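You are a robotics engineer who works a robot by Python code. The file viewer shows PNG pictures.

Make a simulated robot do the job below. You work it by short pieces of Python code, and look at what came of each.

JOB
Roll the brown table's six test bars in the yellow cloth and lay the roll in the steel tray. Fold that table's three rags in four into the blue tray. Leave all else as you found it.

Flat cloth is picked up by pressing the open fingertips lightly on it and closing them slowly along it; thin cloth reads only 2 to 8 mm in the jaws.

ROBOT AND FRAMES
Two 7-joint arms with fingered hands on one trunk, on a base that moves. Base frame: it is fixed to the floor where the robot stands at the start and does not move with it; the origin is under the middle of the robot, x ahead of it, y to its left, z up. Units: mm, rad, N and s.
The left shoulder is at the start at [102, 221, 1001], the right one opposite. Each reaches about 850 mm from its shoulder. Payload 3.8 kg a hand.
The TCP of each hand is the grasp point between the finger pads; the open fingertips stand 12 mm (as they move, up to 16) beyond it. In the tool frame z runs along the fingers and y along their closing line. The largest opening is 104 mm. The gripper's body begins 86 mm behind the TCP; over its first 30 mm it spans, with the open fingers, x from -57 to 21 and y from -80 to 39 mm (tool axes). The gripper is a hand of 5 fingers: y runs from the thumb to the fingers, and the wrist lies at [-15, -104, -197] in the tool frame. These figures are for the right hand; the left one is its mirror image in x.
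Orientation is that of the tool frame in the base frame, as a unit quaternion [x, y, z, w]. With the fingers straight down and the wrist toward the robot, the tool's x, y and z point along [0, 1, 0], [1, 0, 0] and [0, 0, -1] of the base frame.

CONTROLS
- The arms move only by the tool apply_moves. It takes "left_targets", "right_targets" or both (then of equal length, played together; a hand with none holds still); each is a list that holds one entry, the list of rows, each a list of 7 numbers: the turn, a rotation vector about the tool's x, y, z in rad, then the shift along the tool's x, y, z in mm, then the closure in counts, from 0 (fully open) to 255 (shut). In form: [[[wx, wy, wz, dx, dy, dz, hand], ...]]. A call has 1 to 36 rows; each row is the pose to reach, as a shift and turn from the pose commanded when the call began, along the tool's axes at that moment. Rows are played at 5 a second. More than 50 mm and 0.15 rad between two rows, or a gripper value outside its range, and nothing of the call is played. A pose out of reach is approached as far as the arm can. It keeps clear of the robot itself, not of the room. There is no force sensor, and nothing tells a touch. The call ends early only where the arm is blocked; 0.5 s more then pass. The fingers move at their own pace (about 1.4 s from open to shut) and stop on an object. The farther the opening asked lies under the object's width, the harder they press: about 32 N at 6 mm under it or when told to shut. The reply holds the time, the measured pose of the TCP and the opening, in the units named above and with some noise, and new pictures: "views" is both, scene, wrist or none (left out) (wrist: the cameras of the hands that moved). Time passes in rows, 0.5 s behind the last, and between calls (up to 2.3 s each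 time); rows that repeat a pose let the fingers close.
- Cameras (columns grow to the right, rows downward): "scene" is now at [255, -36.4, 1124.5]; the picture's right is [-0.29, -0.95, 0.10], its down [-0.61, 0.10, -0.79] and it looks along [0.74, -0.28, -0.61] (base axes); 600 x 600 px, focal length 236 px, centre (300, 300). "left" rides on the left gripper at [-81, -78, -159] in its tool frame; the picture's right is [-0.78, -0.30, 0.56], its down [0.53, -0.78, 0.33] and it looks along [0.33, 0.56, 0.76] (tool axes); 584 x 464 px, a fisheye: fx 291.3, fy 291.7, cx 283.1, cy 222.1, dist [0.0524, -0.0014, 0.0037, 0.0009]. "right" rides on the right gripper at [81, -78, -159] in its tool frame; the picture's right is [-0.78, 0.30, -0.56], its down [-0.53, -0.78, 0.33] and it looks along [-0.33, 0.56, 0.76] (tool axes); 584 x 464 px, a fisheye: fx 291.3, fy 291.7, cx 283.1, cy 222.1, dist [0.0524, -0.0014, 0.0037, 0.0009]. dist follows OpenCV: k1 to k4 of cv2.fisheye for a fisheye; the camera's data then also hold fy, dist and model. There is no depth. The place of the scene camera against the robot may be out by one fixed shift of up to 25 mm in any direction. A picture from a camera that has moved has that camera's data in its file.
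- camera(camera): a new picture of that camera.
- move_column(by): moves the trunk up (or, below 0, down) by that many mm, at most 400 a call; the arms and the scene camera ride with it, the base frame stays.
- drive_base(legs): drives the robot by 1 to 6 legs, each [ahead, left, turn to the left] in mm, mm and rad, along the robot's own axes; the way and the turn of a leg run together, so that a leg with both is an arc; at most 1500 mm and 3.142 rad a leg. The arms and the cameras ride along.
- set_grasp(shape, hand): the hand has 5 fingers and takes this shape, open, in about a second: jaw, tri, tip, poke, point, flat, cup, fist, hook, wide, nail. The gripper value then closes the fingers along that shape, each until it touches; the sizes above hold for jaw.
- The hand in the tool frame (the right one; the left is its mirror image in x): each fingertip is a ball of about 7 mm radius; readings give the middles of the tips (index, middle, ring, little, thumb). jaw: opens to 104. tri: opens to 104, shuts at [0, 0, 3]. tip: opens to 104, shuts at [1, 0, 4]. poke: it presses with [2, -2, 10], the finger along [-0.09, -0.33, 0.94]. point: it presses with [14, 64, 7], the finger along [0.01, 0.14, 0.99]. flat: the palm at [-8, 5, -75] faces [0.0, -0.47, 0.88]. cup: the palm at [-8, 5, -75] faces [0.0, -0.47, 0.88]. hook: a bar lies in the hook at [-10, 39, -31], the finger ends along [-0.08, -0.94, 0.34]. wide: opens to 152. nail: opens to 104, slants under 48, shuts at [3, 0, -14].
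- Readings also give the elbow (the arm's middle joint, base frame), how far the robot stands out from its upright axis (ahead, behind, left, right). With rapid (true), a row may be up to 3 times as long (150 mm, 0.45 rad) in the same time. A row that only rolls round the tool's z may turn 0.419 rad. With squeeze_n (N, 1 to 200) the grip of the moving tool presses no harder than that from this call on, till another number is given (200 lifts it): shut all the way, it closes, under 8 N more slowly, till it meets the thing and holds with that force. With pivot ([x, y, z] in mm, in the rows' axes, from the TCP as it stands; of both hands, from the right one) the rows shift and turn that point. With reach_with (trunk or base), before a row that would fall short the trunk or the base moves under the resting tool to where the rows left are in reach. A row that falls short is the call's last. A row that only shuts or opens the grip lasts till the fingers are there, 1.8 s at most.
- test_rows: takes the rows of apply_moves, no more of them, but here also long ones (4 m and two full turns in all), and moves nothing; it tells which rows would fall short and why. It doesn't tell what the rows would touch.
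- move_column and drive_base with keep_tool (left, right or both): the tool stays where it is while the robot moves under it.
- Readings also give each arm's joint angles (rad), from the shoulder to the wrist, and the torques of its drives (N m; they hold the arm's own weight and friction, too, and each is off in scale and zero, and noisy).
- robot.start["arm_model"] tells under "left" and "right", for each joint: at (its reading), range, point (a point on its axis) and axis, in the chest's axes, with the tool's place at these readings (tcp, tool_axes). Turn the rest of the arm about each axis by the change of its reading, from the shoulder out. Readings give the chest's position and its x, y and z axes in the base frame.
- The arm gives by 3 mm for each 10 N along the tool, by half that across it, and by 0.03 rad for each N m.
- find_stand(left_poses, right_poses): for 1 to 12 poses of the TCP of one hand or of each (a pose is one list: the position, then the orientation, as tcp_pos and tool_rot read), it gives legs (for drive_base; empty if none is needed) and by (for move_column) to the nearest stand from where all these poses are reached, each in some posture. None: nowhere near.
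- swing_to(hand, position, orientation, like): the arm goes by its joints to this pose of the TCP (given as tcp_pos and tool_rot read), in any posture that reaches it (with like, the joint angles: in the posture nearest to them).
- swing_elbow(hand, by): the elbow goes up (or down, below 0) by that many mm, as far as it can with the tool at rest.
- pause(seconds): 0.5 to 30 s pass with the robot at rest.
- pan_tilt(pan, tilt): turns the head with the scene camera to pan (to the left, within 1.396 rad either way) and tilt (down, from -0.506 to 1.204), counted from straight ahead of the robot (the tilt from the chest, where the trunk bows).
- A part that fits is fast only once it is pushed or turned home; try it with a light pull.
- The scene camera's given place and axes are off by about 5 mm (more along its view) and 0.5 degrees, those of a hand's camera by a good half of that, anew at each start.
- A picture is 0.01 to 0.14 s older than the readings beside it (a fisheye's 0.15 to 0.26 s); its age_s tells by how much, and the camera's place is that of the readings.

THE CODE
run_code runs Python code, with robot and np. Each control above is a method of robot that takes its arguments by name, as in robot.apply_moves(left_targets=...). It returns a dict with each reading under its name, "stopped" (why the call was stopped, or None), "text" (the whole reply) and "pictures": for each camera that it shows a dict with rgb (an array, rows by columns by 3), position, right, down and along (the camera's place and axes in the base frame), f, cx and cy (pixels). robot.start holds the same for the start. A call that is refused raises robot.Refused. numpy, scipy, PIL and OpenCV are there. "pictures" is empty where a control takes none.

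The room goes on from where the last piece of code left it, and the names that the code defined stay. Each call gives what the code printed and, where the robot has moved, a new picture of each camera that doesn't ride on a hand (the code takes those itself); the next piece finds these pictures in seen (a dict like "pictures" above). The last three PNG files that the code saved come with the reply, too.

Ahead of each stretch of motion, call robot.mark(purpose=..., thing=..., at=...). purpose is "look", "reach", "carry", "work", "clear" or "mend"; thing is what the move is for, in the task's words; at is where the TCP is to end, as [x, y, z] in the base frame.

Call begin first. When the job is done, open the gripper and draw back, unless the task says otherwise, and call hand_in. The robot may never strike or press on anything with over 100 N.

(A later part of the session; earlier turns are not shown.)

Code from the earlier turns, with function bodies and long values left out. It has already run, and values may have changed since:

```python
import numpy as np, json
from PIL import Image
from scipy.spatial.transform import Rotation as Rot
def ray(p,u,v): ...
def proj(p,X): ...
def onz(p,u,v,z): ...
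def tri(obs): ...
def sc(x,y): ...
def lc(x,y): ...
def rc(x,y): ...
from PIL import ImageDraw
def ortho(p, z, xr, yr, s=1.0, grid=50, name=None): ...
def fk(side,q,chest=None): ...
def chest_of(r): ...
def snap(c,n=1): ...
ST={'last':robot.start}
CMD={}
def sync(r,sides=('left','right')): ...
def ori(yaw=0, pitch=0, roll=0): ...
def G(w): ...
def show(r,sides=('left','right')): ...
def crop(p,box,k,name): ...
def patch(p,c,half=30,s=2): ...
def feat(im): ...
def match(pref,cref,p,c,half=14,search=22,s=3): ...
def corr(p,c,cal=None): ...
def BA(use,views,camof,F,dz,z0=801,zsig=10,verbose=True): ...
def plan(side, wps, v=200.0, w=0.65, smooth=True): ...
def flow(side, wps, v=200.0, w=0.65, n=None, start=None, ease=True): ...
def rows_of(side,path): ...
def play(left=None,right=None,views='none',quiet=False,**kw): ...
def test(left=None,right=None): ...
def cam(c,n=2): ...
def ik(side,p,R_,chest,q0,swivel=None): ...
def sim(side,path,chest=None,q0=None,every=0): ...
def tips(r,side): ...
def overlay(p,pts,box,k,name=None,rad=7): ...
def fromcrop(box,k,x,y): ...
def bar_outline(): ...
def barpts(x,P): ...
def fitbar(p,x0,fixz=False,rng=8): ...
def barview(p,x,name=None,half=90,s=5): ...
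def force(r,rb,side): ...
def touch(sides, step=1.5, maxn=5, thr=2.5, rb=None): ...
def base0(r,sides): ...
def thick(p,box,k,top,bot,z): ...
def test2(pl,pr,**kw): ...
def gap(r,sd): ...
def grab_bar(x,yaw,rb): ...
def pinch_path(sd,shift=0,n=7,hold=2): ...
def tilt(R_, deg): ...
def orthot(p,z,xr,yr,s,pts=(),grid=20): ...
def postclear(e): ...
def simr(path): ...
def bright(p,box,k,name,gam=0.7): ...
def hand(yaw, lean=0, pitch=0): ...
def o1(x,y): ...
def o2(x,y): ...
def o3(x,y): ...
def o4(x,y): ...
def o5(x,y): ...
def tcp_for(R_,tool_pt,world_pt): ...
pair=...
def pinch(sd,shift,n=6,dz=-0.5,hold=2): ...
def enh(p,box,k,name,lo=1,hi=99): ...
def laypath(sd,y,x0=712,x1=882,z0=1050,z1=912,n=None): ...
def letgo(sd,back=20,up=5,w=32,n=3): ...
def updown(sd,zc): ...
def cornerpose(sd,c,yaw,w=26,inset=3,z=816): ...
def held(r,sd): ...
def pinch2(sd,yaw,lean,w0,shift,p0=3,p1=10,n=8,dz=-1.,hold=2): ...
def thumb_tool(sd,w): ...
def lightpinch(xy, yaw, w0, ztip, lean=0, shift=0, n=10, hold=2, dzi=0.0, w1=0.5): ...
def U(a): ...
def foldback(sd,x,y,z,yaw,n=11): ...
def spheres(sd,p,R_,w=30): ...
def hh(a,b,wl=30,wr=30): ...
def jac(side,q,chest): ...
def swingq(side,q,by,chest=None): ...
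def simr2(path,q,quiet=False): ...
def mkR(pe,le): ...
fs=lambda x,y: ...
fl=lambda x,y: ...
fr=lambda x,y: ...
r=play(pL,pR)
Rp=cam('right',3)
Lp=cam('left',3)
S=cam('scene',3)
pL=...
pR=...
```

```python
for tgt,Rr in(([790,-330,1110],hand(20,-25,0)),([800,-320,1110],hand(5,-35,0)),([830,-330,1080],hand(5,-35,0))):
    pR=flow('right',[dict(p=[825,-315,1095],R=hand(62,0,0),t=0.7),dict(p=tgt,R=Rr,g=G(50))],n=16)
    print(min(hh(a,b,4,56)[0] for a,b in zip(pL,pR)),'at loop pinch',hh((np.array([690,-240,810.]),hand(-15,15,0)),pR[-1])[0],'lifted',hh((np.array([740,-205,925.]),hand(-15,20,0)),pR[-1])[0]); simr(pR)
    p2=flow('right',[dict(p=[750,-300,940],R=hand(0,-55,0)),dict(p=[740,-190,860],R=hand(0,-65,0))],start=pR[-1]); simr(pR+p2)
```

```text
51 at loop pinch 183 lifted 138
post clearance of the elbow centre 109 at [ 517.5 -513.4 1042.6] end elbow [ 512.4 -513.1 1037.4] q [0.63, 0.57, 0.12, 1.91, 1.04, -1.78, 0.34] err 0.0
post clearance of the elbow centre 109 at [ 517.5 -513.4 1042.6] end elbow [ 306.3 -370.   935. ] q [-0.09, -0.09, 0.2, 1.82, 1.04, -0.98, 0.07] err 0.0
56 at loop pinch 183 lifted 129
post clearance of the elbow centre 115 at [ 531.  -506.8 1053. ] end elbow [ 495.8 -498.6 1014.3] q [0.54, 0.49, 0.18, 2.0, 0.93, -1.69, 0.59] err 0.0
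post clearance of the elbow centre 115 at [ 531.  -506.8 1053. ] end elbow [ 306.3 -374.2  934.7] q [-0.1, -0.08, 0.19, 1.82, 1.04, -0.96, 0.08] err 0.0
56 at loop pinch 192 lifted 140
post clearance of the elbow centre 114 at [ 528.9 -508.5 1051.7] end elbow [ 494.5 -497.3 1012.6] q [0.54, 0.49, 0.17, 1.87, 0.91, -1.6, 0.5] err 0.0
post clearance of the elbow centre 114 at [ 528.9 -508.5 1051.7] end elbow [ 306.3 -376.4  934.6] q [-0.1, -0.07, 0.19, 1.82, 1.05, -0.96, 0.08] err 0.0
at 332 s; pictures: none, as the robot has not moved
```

```python
pR=flow('right',[dict(p=[825,-312,1095],R=hand(62,0,0),t=0.7),dict(p=[800,-315,1110],R=hand(5,-35,0),g=G(50))],n=16); simr(pR)
robot.mark(purpose='mend',thing='red rag',at=[790,-22,848])
r=play(pL,pR)
Rp=cam('right',1); Lp=cam('left',1); S=cam('scene',2)
Image.fromarray(np.hstack([Lp['rgb'],Rp['rgb']])).resize((584*3,464*3//2),Image.BICUBIC).save('b.png')
Image.fromarray(np.hstack([orthot(S,804,(620,900),(-310,20),2.6),orthot(Rp,804,(620,900),(-310,20),2.6)])).save('a.png')
```

```text
post clearance of the elbow centre 117 at [ 532.  -504.7 1052.7] end elbow [ 496.8 -496.3 1013.9] q [0.55, 0.48, 0.17, 2.0, 0.92, -1.69, 0.6] err 0.0
t 335.8 stopped None base [253.9, -176.7, 0.202] chest [244.6, -178.8, 1229.5] out [580.0, 360.0, 440.0, 420.0]
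  left [790.4 -21.6 847.7] err [ 0.4  0.4 -0.3] [-0.0, 0.002, -0.001] w 0.0 elbow [443.1, 241.0, 1146.0] q [1.325, 0.639, -1.733, 1.588, 1.047, -0.501, -0.646]
  right [ 800.2 -316.3 1109. ] err [ 0.2 -1.3 -1. ] [-0.002, -0.0, 0.0] w 50.5 elbow [497.1, -491.8, 1010.9] q [0.546, 0.466, 0.183, 2.0, 0.902, -1.702, 0.59]
at 336 s; pictures: scene, b.png, a.png
```

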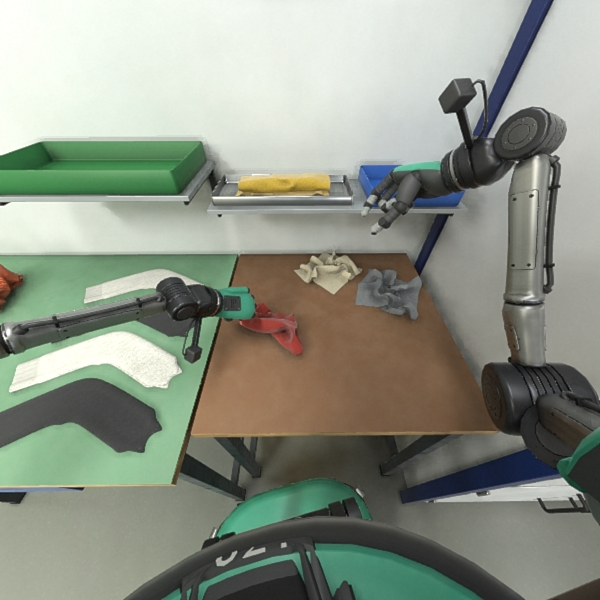

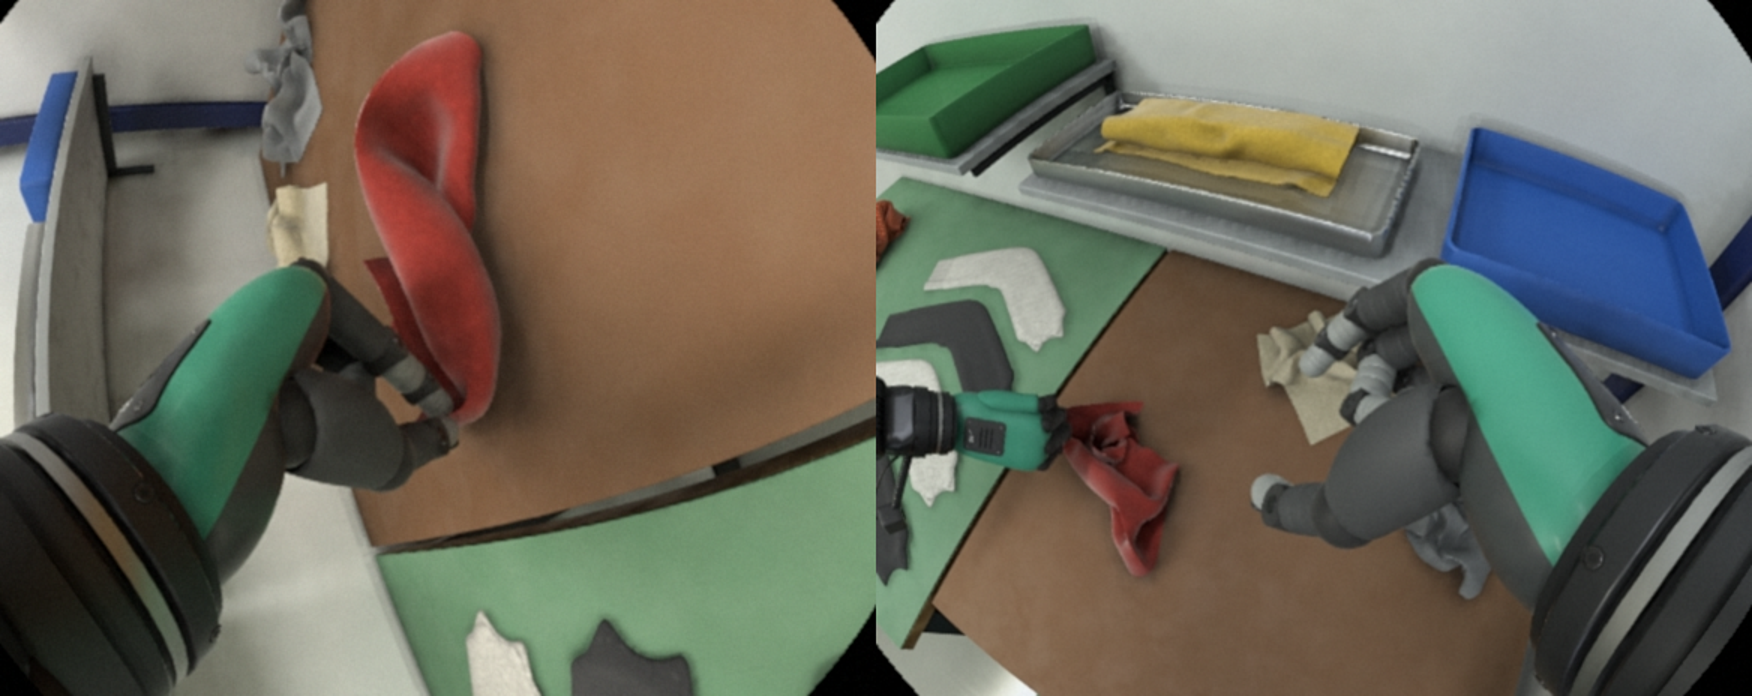

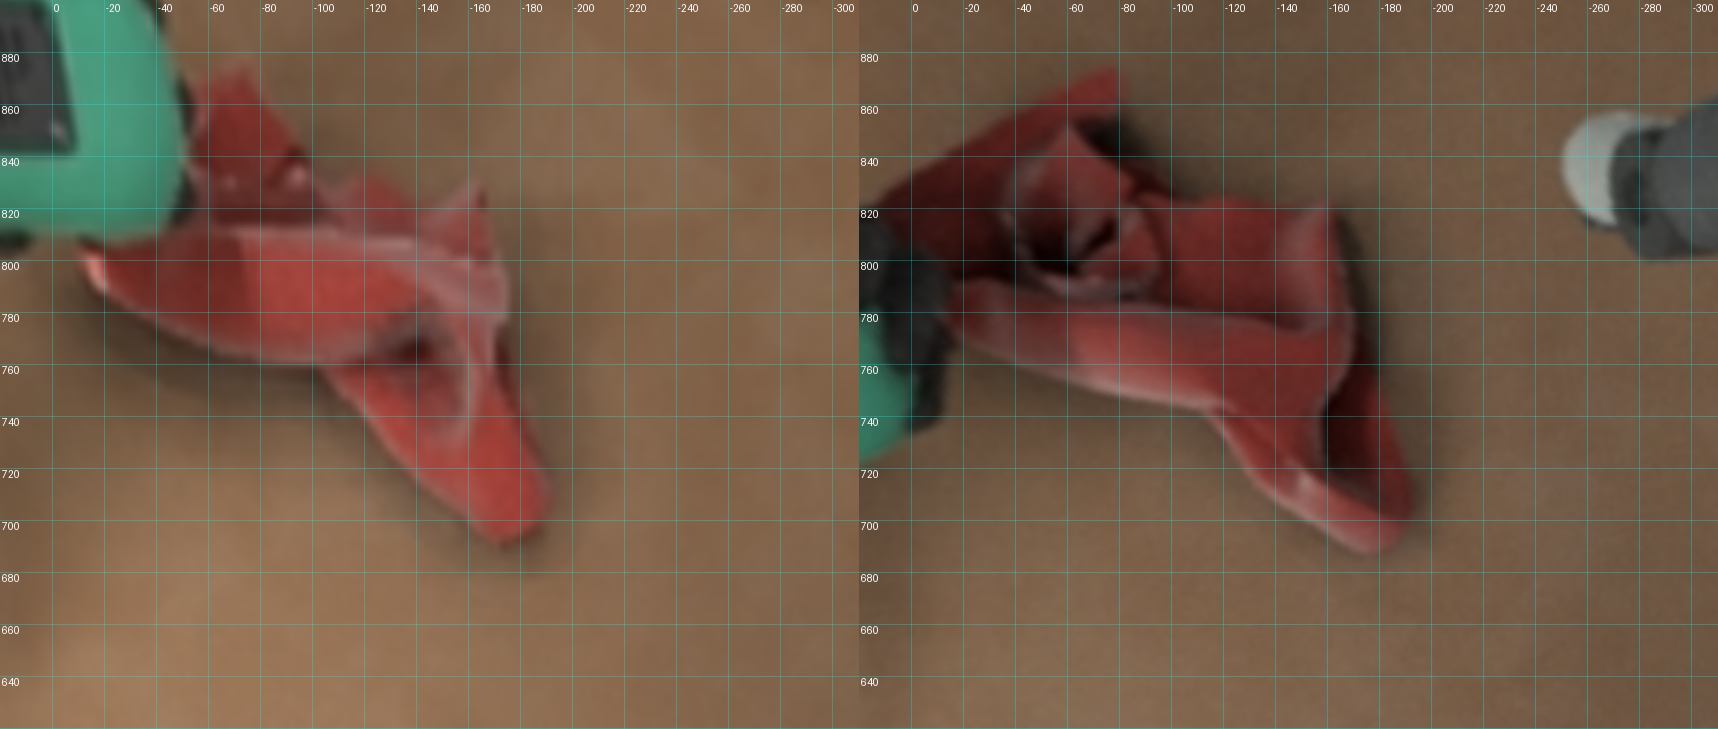

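```python
pL=flow('left',[dict(p=[795,-85,960],R=hand(-88,-48,0)),dict(p=[815,-135,1098],R=hand(-90,-58,0))],n=16)
for le,yaw in((60,95),(50,95)):
    pR=flow('right',[dict(p=[740,-290,1040],R=hand(45,5,0)),dict(p=[675,-190,885],R=hand(yaw,le,0),g=G(56))],n=16)
    p2=flow('right',[dict(p=[755,-162,885])],start=pR[-1]); p2+=flow('right',[dict(p=[625,-200,965],R=hand(90,5,0))],start=p2[-1])
    print(len(pR),min(hh(a,b,4,56)[0] for a,b in zip(pL,pR)),hh(pL[-1],p2[1])); sim('right',pR+p2,every=4)
    for by in(0,-20,-40):
        q,e=swingq('right',ST['last']['right_joint angles'],by) if by else (ST['last']['right_joint angles'],0); print(by,e); simr2(pR+p2,q)
```

```text
16 48 (133, 64, 38, 1085, 865)
0 [ 790.8 -314.  1102.5] elbow [ 496.1 -499.1 1014.5] [0.54, 0.5, 0.15, 2.02, 0.92, -1.71, 0.49] 0.0
4 [ 755.8 -300.  1063.3] elbow [ 486.2 -524.1 1021.5] [0.5, 0.6, -0.02, 2.13, 0.92, -1.7, 0.14] 0.0
8 [ 724.1 -275.9 1011.9] elbow [ 439.8 -554.8 1013.7] [0.28, 0.71, -0.16, 2.34, 0.76, -1.46, -0.19] 0.0
12 [ 695.  -232.6  944.7] elbow [ 364.9 -584.5 1012.7] [-0.08, 0.79, -0.32, 2.44, 0.38, -0.92, -0.53] 0.0
16 [ 701.7 -180.7  885. ] elbow [ 363.3 -571.5 1001.2] [-0.05, 0.75, -0.58, 2.22, 0.12, -0.52, -0.79] 0.0
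20 [ 722.5 -171.5  905. ] elbow [ 426.2 -564.4 1014.7] [0.24, 0.78, -0.65, 2.19, 0.49, -0.78, -0.76] 0.0
24 [ 657.5 -190.5  945. ] elbow [ 455.7 -570.9 1037.2] [0.38, 0.83, -0.55, 2.29, 0.99, -1.21, -0.57] 0.0
right end elbow [ 466.6 -568.2 1042.4] wrist [ 622.7 -304.5 1162.8] q [0.44, 0.82, -0.5, 2.28, 1.22, -1.37, -0.46] worst 0.0 min-y elbow [ 353.  -586.4 1012.8]
0 0
clear 51 at [ 449.  -571.4 1033.3] end elbow [ 466.6 -568.2 1042.4] q [0.44, 0.82, -0.5, 2.28, 1.22, -1.37, -0.46] worst 0.0
-20 [ 509.7 -420.9  999.5]
clear 89 at [ 410.5 -535.9  987.9] end elbow [ 443.5 -523.2  994.1] q [0.31, 0.6, -0.33, 2.28, 1.1, -1.58, -0.55] worst 0.0
-40 [ 509.7 -420.9  999.5]
clear 89 at [ 410.5 -535.9  987.9] end elbow [ 443.5 -523.2  994.1] q [0.31, 0.6, -0.33, 2.28, 1.1, -1.58, -0.55] worst 0.0
16 45 (127, 64, 38, 1085, 874)
0 [ 791.5 -314.3 1103.6] elbow [ 496.8 -498.8 1014.8] [0.55, 0.5, 0.15, 2.01, 0.92, -1.71, 0.5] 0.0
4 [ 758.5 -301.6 1067.2] elbow [ 487.7 -522.6 1021.6] [0.51, 0.6, -0.01, 2.11, 0.93, -1.71, 0.16] 0.0
8 [ 727.  -278.8 1017.3] elbow [ 450.9 -549.1 1015.5] [0.33, 0.69, -0.15, 2.3, 0.82, -1.52, -0.17] 0.0
12 [ 696.8 -234.5  948.1] elbow [ 382.7 -576.9 1009.8] [0.01, 0.77, -0.29, 2.41, 0.56, -1.05, -0.55] 0.0
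16 [ 701.7 -180.7  885. ] elbow [ 382.1 -566.7 1001.2] [0.03, 0.75, -0.55, 2.22, 0.4, -0.7, -0.87] 0.0
20 [ 717.9 -172.9  907.9] elbow [ 432.5 -548.8 1005.5] [0.27, 0.71, -0.57, 2.17, 0.68, -0.96, -0.82] 0.0
24 [ 643.6 -194.6  953.6] elbow [ 453.8 -553.  1020.3] [0.36, 0.74, -0.45, 2.28, 1.08, -1.37, -0.56] 0.0
right end elbow [ 457.9 -552.5 1022.4] wrist [ 622.7 -304.5 1162.8] q [0.38, 0.74, -0.42, 2.28, 1.18, -1.46, -0.49] worst 0.0 min-y elbow [ 364.4 -581.1 1009.6]
0 0
clear 60 at [ 413.6 -565.2 1009.9] end elbow [ 457.9 -552.5 1022.4] q [0.38, 0.74, -0.42, 2.28, 1.18, -1.46, -0.49] worst 0.0
-20 [ 509.7 -420.9  999.5]
clear 110 at [ 416.2 -513.1  977.1] end elbow [ 435.2 -504.4  980.4] q [0.28, 0.51, -0.28, 2.28, 1.05, -1.65, -0.59] worst 0.0
-40 [ 509.7 -420.9  999.5]
clear 110 at [ 416.2 -513.1  977.1] end elbow [ 435.2 -504.4  980.4] q [0.28, 0.51, -0.28, 2.28, 1.05, -1.65, -0.59] worst 0.0
at 336 s; pictures: none, as the robot has not moved
```

```python
for yl,ll in((-45,-50),(-30,-45)):
    pL=flow('left',[dict(p=[790,-45,960],R=hand((yl-85)/2,-42,-4)),dict(p=[800,-70,1098],R=hand(yl,ll,0))],n=14)
    pR=flow('right',[dict(p=[750,-300,990],R=hand(-15,-50,0)),dict(p=[705,-210,895],R=hand(yl+10,-62,0),g=G(56))],n=14)
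    p2=flow('right',[dict(p=[750,-140,885])],start=pR[-1]); p3=flow('right',[dict(p=[760,-250,965],R=hand(10,-10,0))],start=p2[-1])
    print(len(pL),len(pR),min(hh(a,b,4,56)[0] for a,b in zip(pL,pR)),hh(pL[-1],p2[-1])); sim('left',pL); simr(pR+p2+p3); sim('right',pR+p2); test2(pL,pR+p2)
```

```text
14 14 88 (50, 64, 64, 1087, 861)
left end elbow [ 487.3  199.5 1194.7] wrist [ 626.1  -96.2 1236.2] q [1.5, 0.45, -1.41, 1.89, 0.51, -1.35, 0.17] worst 0.0 min-y elbow [ 487.3  199.5 1194.7]
post clearance of the elbow centre 133 at [ 474.6 -488.5  994.1] end elbow [ 433.7 -440.7  958.7] q [0.3, 0.27, -0.13, 2.13, 0.31, -1.64, 0.38] err 0.0
right end elbow [ 236.3 -286.2  967.1] wrist [ 560.5 -228.6  964.4] q [-0.3, -0.4, -0.12, 2.0, -0.18, -0.47, 1.01] worst 0.0 min-y elbow [ 474.6 -488.5  994.1]
17 every row is in reach
14 14 92 (62, 64, 64, 1087, 861)
left end elbow [ 505.8  163.7 1192.1] wrist [ 645.1 -129.4 1248. ] q [1.49, 0.31, -1.37, 1.76, 0.5, -1.57, 0.32] worst 0.0 min-y elbow [ 505.8  163.7 1192.1]
post clearance of the elbow centre 133 at [ 474.6 -488.5  994.1] end elbow [ 424.7 -405.7  950.8] q [0.28, 0.13, -0.07, 2.13, 0.22, -1.67, 0.27] err 0.0
right end elbow [ 263.  -312.4  950.7] wrist [ 589.8 -274.6  964.4] q [-0.21, -0.3, -0.01, 1.99, 0.38, -0.66, 0.53] worst 0.0 min-y elbow [ 474.6 -488.5  994.1]
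17 every row is in reach
at 336 s; pictures: scene
```

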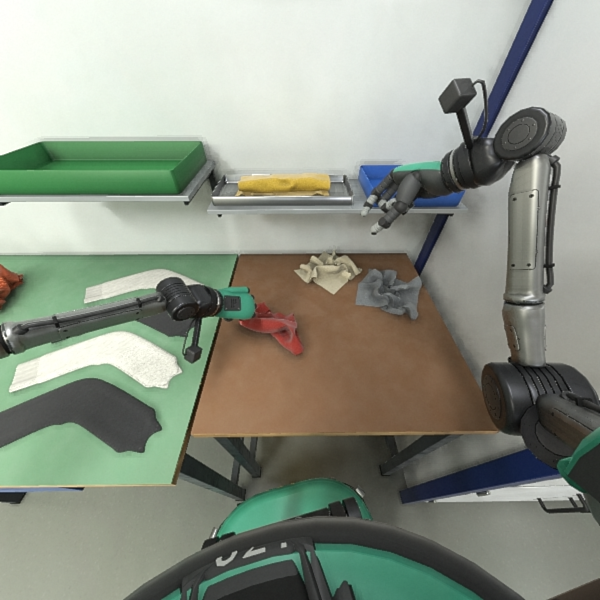

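```python
pL=flow('left',[dict(p=[790,-55,960],R=hand(-58,-42,-4)),dict(p=[800,-75,1090],R=hand(-30,-48,0))],n=15)
pR=flow('right',[dict(p=[790,-300,990],R=hand(0,-50,0)),dict(p=[785,-245,895],R=hand(-3,-62,0),g=G(56))],n=15); simr(pR)
robot.mark(purpose='mend',thing='red rag',at=[785,-245,895])
r=play(pL,pR); print(held(r,'left'))
Rp=cam('right',1); Lp=cam('left',1); S=cam('scene',2)
Image.fromarray(np.hstack([Lp['rgb'],Rp['rgb']])).resize((584*3,464*3//2),Image.BICUBIC).save('b.png')
crop(S,(190,180,390,380),6,'a.png')
```

```text
post clearance of the elbow centre 133 at [ 483.9 -488.7 1000.3] end elbow [ 345.1 -399.2  934.3] q [0.02, 0.02, 0.27, 1.82, 1.0, -1.04, 0.21] err 0.0
t 339.7 stopped None base [253.9, -176.8, 0.202] chest [244.7, -178.9, 1229.3] out [570.0, 360.0, 330.0, 390.0]
  left [ 800.1  -75.1 1090.1] err [ 0.1 -0.1  0.1] [0.005, -0.001, -0.0] w 0.0 elbow [508.8, 155.8, 1187.1] q [1.48, 0.284, -1.395, 1.749, 0.443, -1.595, 0.328]
  right [ 785.6 -245.3  893.1] err [ 0.6 -0.3 -1.9] [0.003, 0.001, -0.004] w 55.1 elbow [345.0, -447.0, 939.8] q [-0.017, 0.199, 0.155, 1.815, 1.098, -0.902, 0.298]
14.9
at 341 s; pictures: scene, b.png, a.png
```

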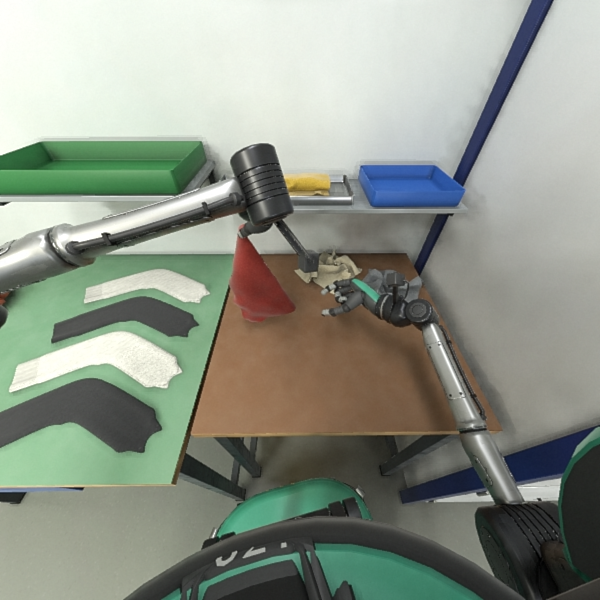

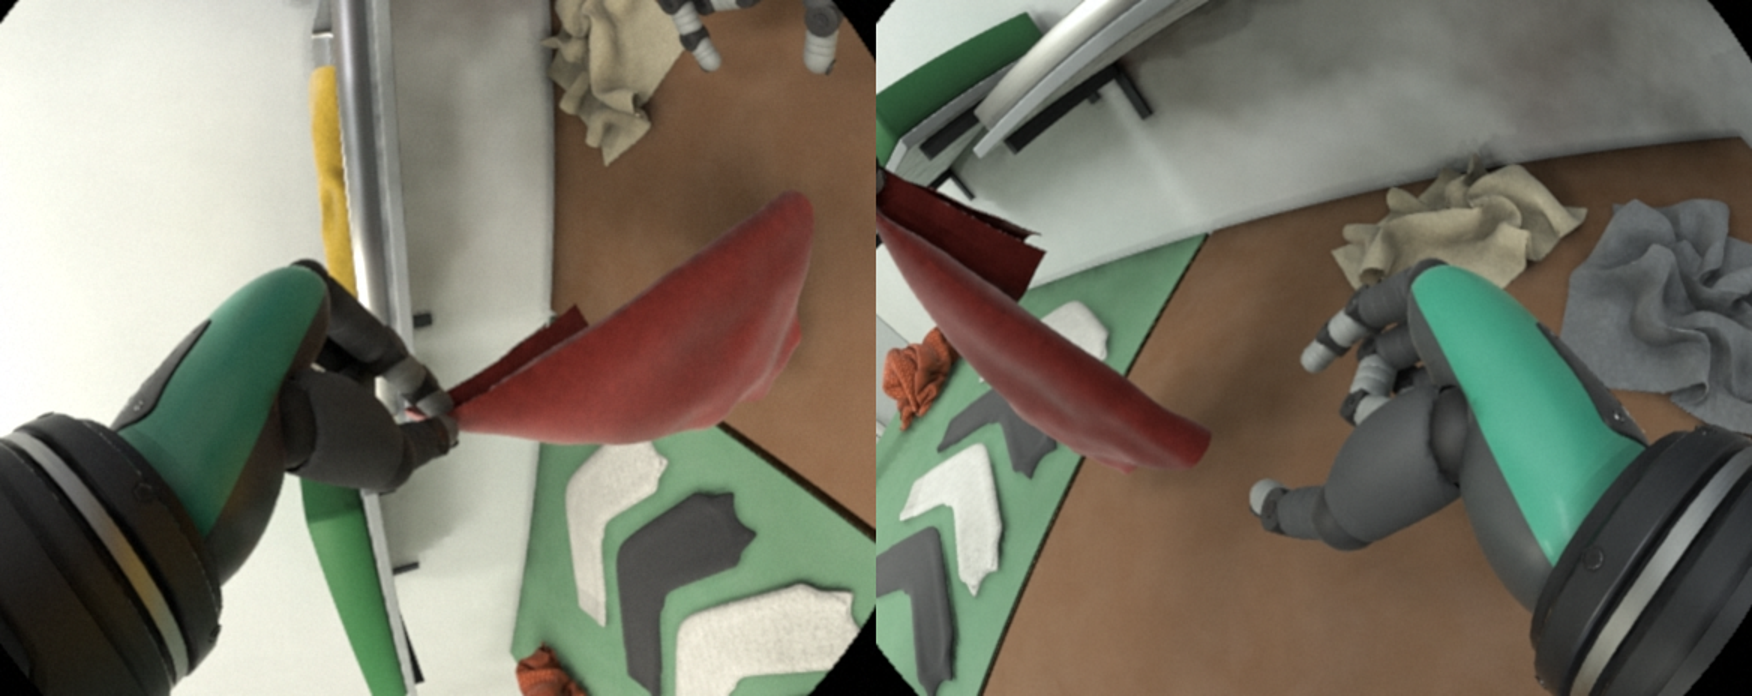

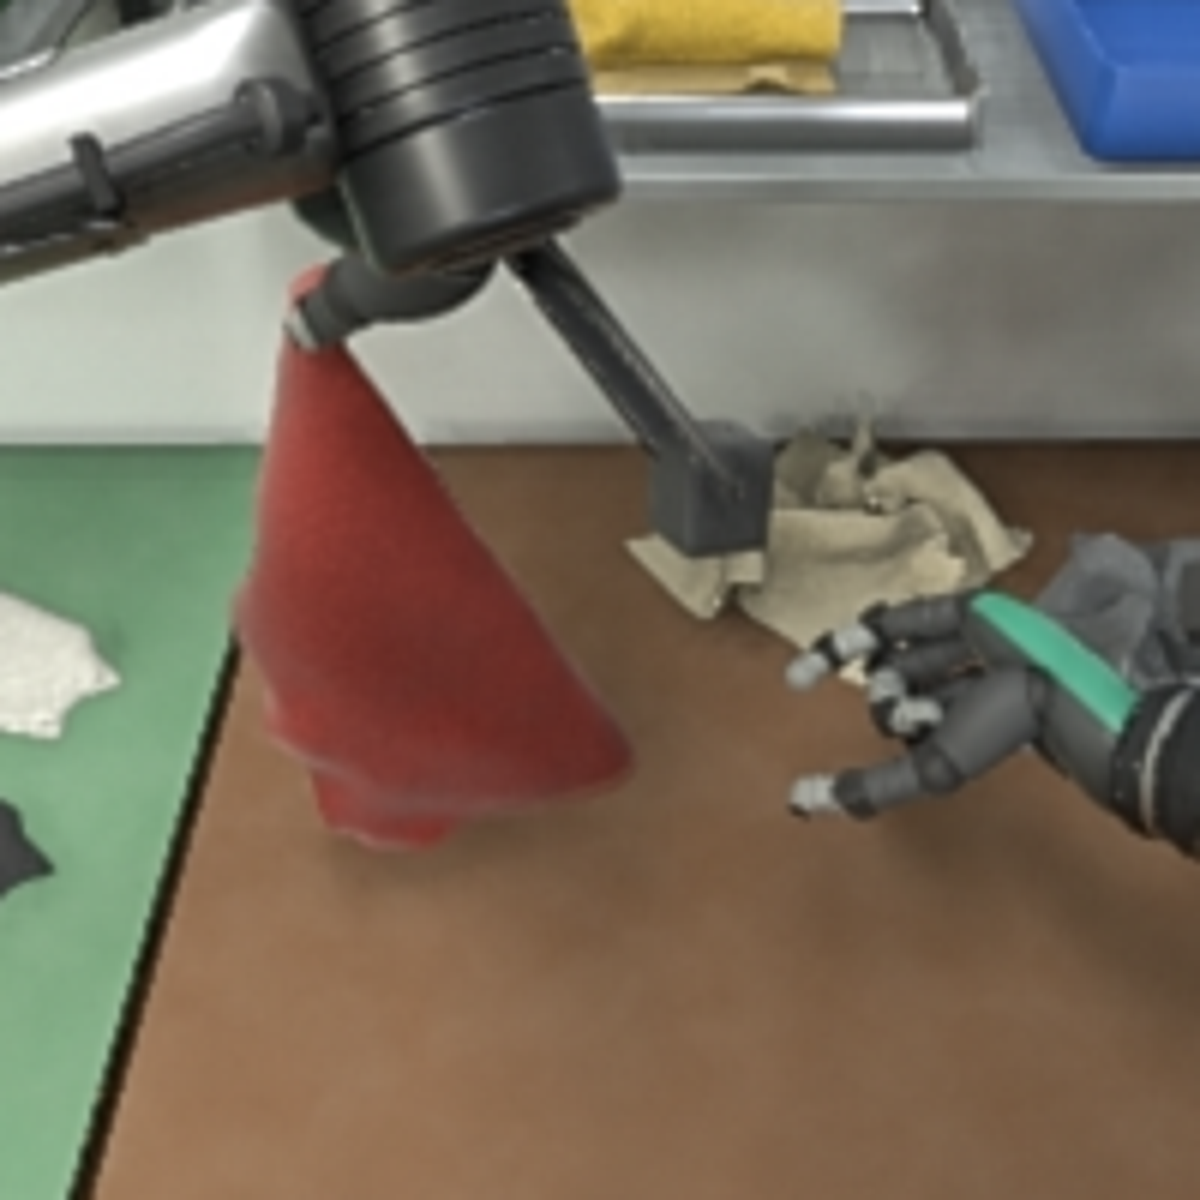

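```python
Rp=cam('right',3); Lp=cam('left',3); S=cam('scene',3)
enh(Rp,(0,90,160,230),7,'a.png',0.5,90); enh(Lp,(260,160,440,310),6,'b.png',0.5,90)
print(tri([(Lp,578/1.5,305/1.5),(Rp,(1045-876)/1.5,254/1.5)]))
print(tri([(Lp,555/1.5,315/1.5),(Rp,(1039-876)/1.5,236/1.5)]))
print('M2',tri([(S,190+632/6,180+770/6),(Lp,800/1.5,195/1.5),(Rp,(1205-876)/1.5,450/1.5)]))
```

```text
(array([842.6, -92.3, 979.6]), [1.4, 1.4])
(array([853.3, -83.4, 988.4]), [1.2, 1.2])
M2 (array([ 779.4, -171.2,  867.3]), [8.8, 8.9, 4.1])
at 342 s; pictures: a.png, b.png
```

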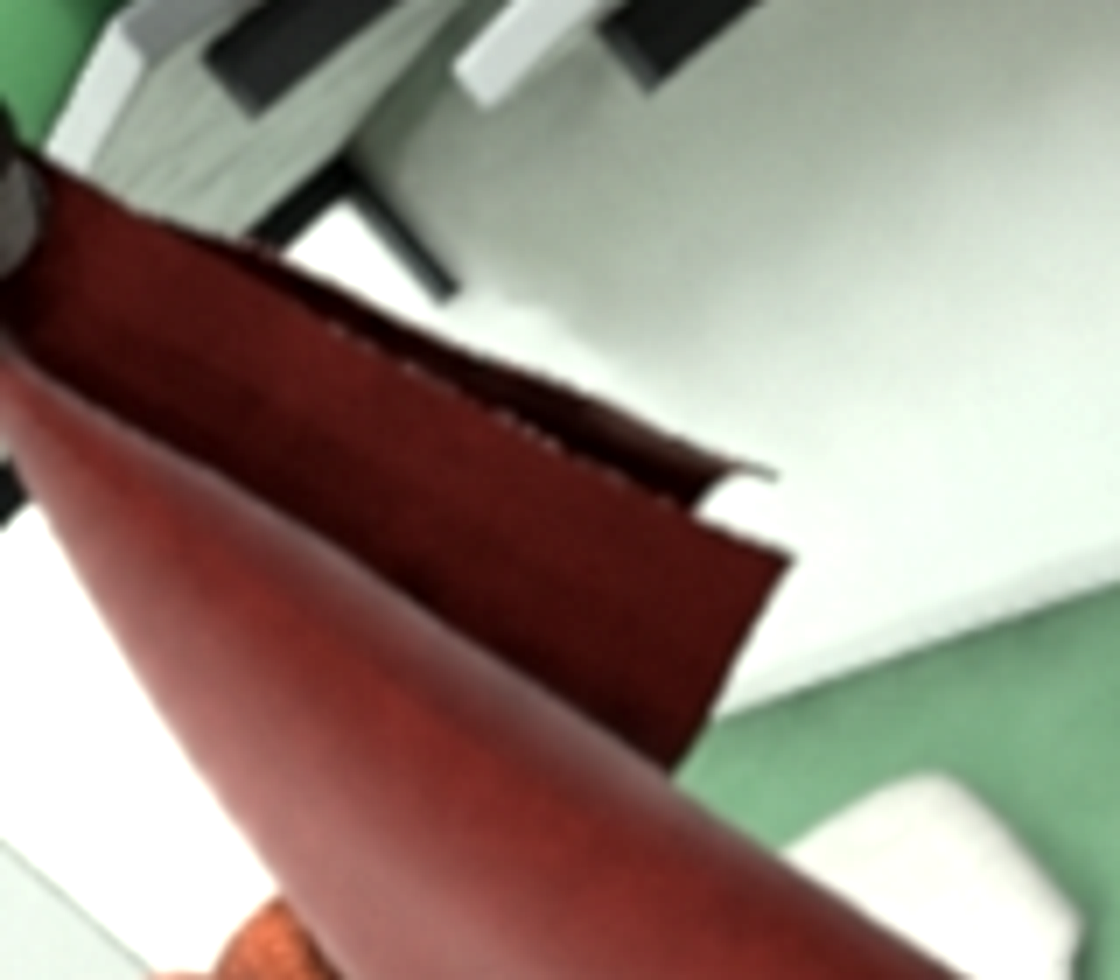

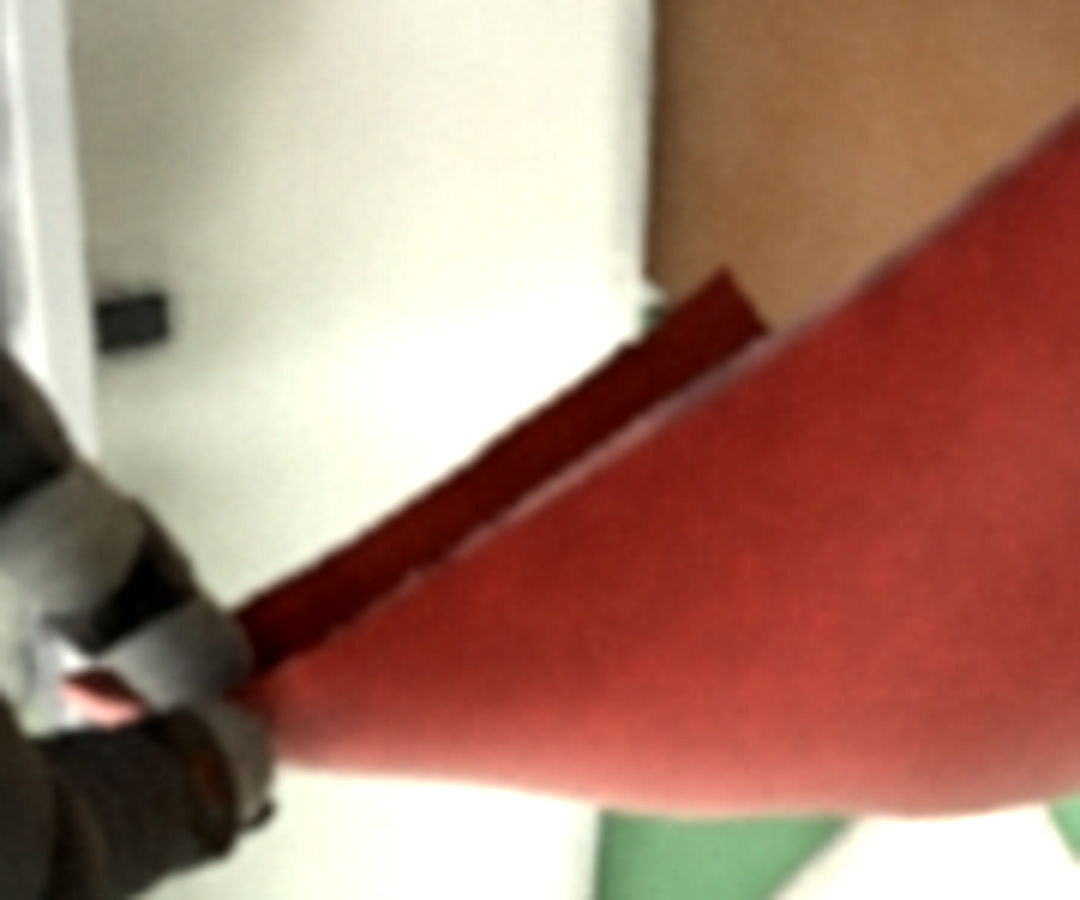

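```python
def linedir(p1,a1,b1,p2,a2,b2):
    n1=np.cross(ray(p1,*a1)[1],ray(p1,*b1)[1]); n2=np.cross(ray(p2,*a2)[1],ray(p2,*b2)[1]); d=np.cross(n1/np.linalg.norm(n1),n2/np.linalg.norm(n2)); print('sin',np.linalg.norm(d)); return d/np.linalg.norm(d)
D=tri([(Lp,260+727/6,160+268/6),(Rp,797/7,90+557/7)])[0]; A=tri([(Lp,260+636/6,160+341/6),(Rp,778/7,90+475/7)])[0]
d=linedir(Rp,(797/7,90+557/7),(672/7,90+775/7),Lp,(260+727/6,160+268/6),(260+770/6,160+335/6))
M=np.array(ST['last']['left_tcp_pos']); e=(D-M)/np.linalg.norm(D-M); print(D,A,np.round(d,2).tolist(),np.round(e,2).tolist(),d@e)
if d[1]<0: d=-d
d=d-(d@e)*e; d/=np.linalg.norm(d); nrm=np.cross(e,d); nrm*=np.sign(nrm[0]); print('in',np.round(d,2).tolist(),'normal',np.round(nrm,2).tolist(),'A-D in (e,d,n)',[(A-D)@v for v in(e,d,nrm)])
print('check',(proj(Rp,D+30*d)-[0,90])*7,(proj(Lp,D+30*d)-[260,160])*6)
```

```text
sin 0.5316525756866756
[846.5 -88.9 979. ] [862.7 -71.8 984.7] [-0.58, 0.75, -0.32] [0.38, -0.11, -0.92] -0.01205478988006581
in [-0.57, 0.75, -0.33] normal [0.73, 0.65, 0.22] A-D in (e,d,n) [np.float64(-1.0159772629557313), np.float64(1.8136955749897643), np.float64(24.15285512449497)]
check [703.3 720.1] [835.5 432.7]
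at 342 s; pictures: none, as the robot has not moved
```

```python
Rz=Rot.from_euler('z',-45,degrees=True); M1=np.array([775.,-100,1090])
tr=lambda X: M1+Rz.apply(X-M)
e1,d1,n1=Rz.apply(e),Rz.apply(d),Rz.apply(nrm)
Gp=tr((A+D)/2-22*e+14*d)
def frame(y,z):
    y=y/np.linalg.norm(y); z=z-(z@y)*y; z/=np.linalg.norm(z); return Rot.from_matrix(np.c_[np.cross(y,z),y,z])
Rg=frame(n1,d1); Rg=Rg*Rot.from_euler('x',8,degrees=True)
print(Gp,np.round(Rg.as_matrix(),2).tolist(),'tube at that height',tr(M+(np.array([779.4,-171.2,867.3])-M)*0.42))
pL=flow('left',[dict(p=M1,R=hand(-75,-48,0))],n=10)
pR=flow('right',[dict(p=Gp-50*d1+[0,-25,-35]),dict(p=Gp-48*d1,R=Rg,g=G(50))],n=10)
print(len(pL),len(pR),[hh(a,b,4,50)[0] for a,b in zip(pL,pR)],hh(pL[-1],(Gp,Rg),4,50)); simr(pR); sim('left',pL)
print('right parts',np.round(spheres('right',Gp,Rg,50)[28:36],0).tolist())
```

```text
[ 807.4 -121.4  997.2] [[-0.19, 0.98, -0.01], [0.35, 0.08, 0.93], [0.92, 0.17, -0.36]] tube at that height [ 740.3 -122.4  996.4]
10 10 [130, 131, 132, 118, 107, 101, 102, 96, 87, 81] (70, 9, 64, 1079, 967)
post clearance of the elbow centre 195 at [ 352.3 -444.3  939.9] end elbow [ 398.  -421.9  944. ] q [0.18, 0.16, 0.05, 1.88, 1.12, -0.94, 0.34] err 0.0
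left end elbow [ 450.1  246.2 1187.1] wrist [ 616.1  -34.5 1233.1] q [1.45, 0.65, -1.36, 2.0, 0.83, -0.91, -0.3] worst 0.0 min-y elbow [ 503.2  167.6 1185.8]
right parts [[776.0, -122.0, 991.0, 8.0], [767.0, -133.0, 993.0, 10.0], [759.0, -144.0, 996.0, 11.0], [759.0, -144.0, 996.0, 12.0], [757.0, -158.0, 1001.0, 15.0], [755.0, -172.0, 1007.0, 17.0], [754.0, -186.0, 1013.0, 20.0], [754.0, -186.0, 1013.0, 20.0]]
at 342 s; pictures: none, as the robot has not moved
```

```python
robot.mark(purpose='reach',thing='red rag',at=[807,-121,997])
r=play(pL,pR); print(held(r,'left'))
Rp=cam('right',1); Lp=cam('left',1); S=cam('scene',2)
Image.fromarray(np.hstack([Lp['rgb'],Rp['rgb']])).resize((584*3,464*3//2),Image.BICUBIC).save('b.png')
crop(S,(190,180,390,380),6,'a.png')
```

```text
t 344.8 stopped None base [253.9, -176.7, 0.202] chest [244.6, -178.6, 1228.9] out [580.0, 360.0, 440.0, 340.0]
  left [ 775.   -99.6 1090.5] err [0.  0.4 0.5] [0.002, 0.002, -0.001] w 0.0 elbow [449.9, 246.0, 1187.1] q [1.454, 0.653, -1.36, 2.005, 0.831, -0.916, -0.291]
  right [ 801.9 -165.9 1012.1] err [ 0.6  0.4 -1.1] [0.0, -0.0, 0.0] w 49.2 elbow [401.0, -438.0, 947.1] q [0.178, 0.222, 0.009, 1.876, 1.147, -0.887, 0.375]
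14.9
at 346 s; pictures: scene, b.png, a.png
```

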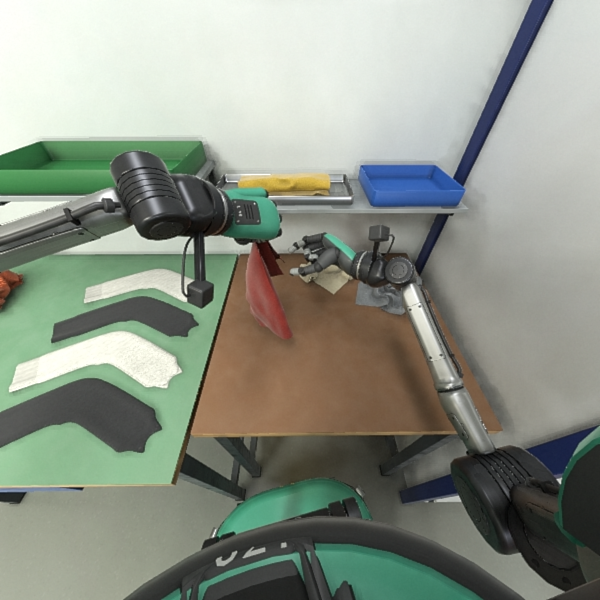

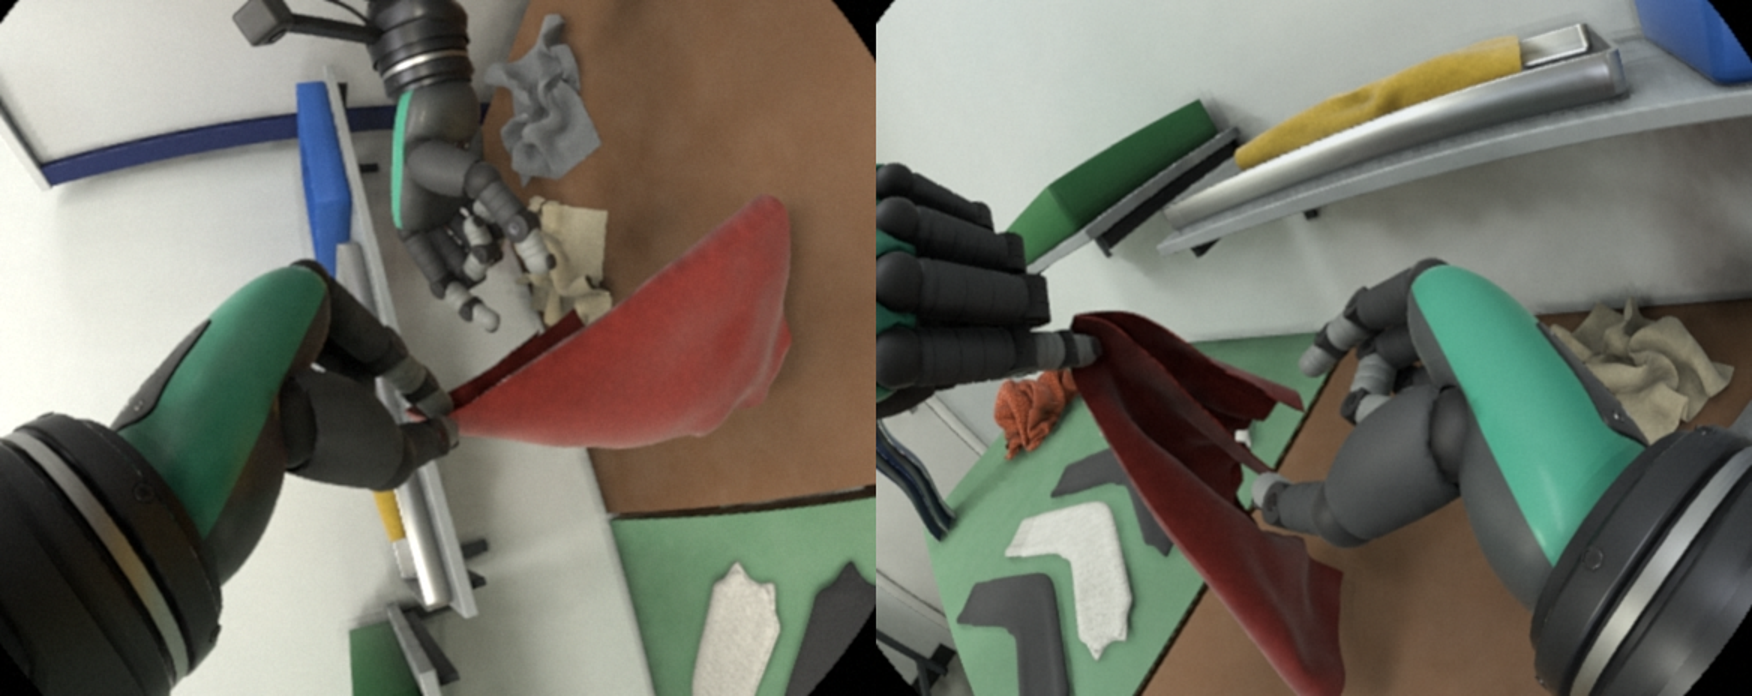

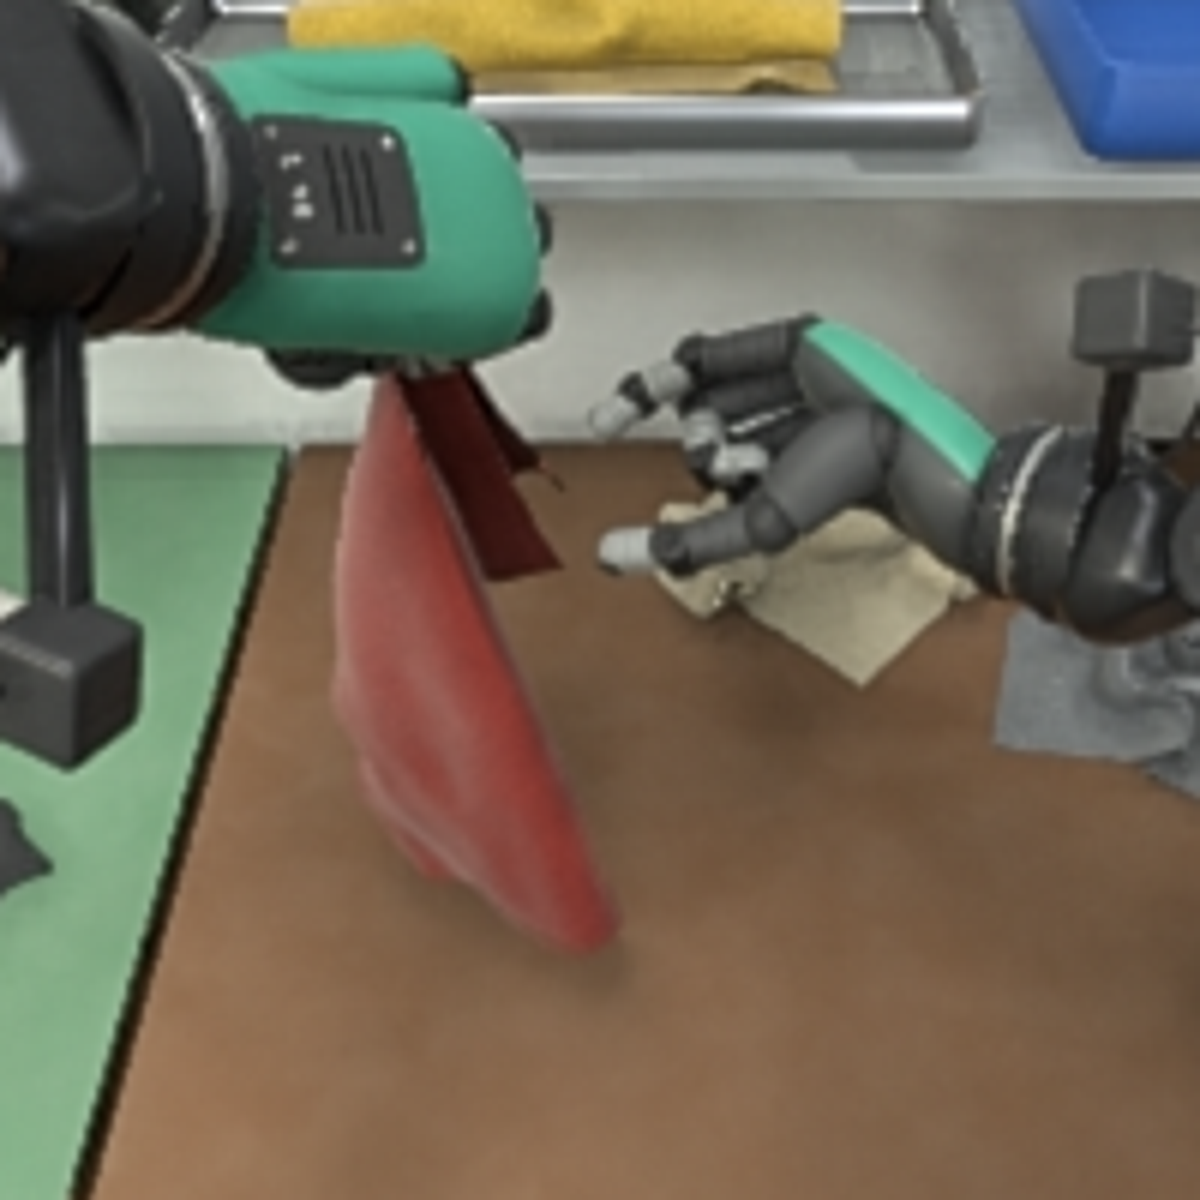

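```python
def marks(p,pts,box,k,gam=0.7):
    I=Image.fromarray((255*(p['rgb']/255.)**gam).astype(np.uint8)).crop(box).resize(((box[2]-box[0])*k,(box[3]-box[1])*k),Image.BICUBIC); dr=ImageDraw.Draw(I)
    for i,X in enumerate(pts):
        u,v=(proj(p,np.array(X,float))-box[:2]+0.5)*k; dr.ellipse([u-5,v-5,u+5,v+5],outline=(0,255,255)); dr.text((u+7,v),str(i),fill=(0,255,255))
    return np.array(I)
Rp=cam('right',2); Lp=cam('left',2)
pts=[tr(D),tr(A),Gp]
Image.fromarray(np.hstack([marks(Lp,pts,(270,130,470,330),4),marks(Rp,pts,(110,170,310,370),4)])).save('c.png')
```

```text
at 347 s; pictures: c.png
```

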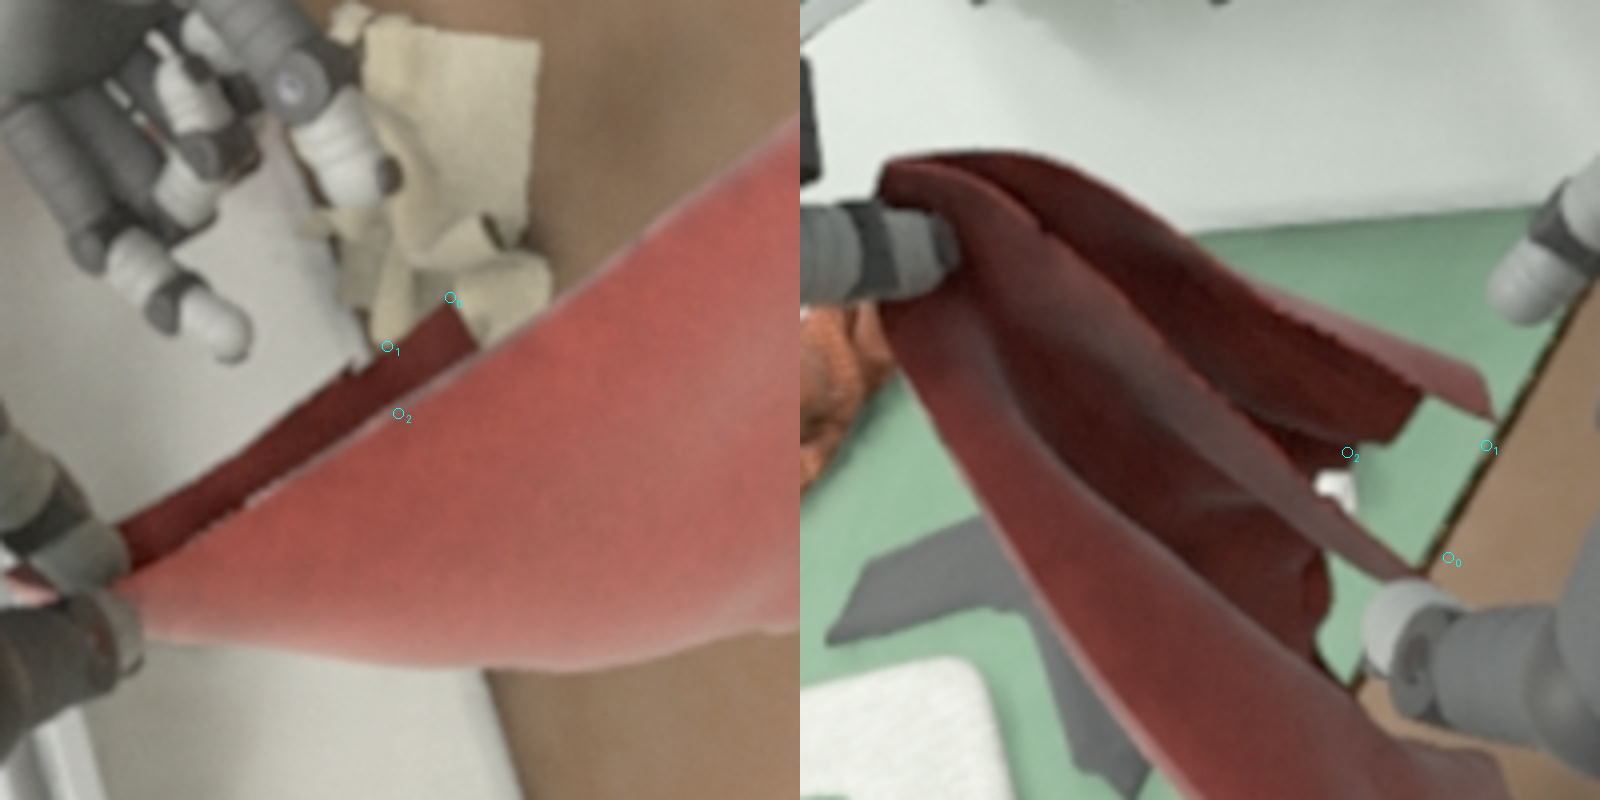

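```python
import inspect
print(CMD)
print(Gp,d1,n1,e1,Rg if not hasattr(Rg,'as_matrix') else Rg.as_matrix())
```

```text
{'left': [array([ 775., -100., 1090.]), Rotation.from_matrix(array([[ 0.6,  0.3,  0.7],
                            [ 0.2, -1. ,  0.2],
                            [ 0.7, -0. , -0.7]])), 253.77403846153845], 'right': [array([ 801.3, -166.3, 1013.2]), Rotation.from_matrix(array([[-0.2,  1. , -0. ],
                            [ 0.4,  0.1,  0.9],
                            [ 0.9,  0.2, -0.4]])), 132.40384615384613]}
[ 807.4 -121.4  997.2] [ 0.1  0.9 -0.3] [ 1.  -0.1  0.2] [ 0.2 -0.4 -0.9] [[-0.2  1.  -0. ]
 [ 0.4  0.1  0.9]
 [ 0.9  0.2 -0.4]]
at 347 s; pictures: none, as the robot has not moved
```

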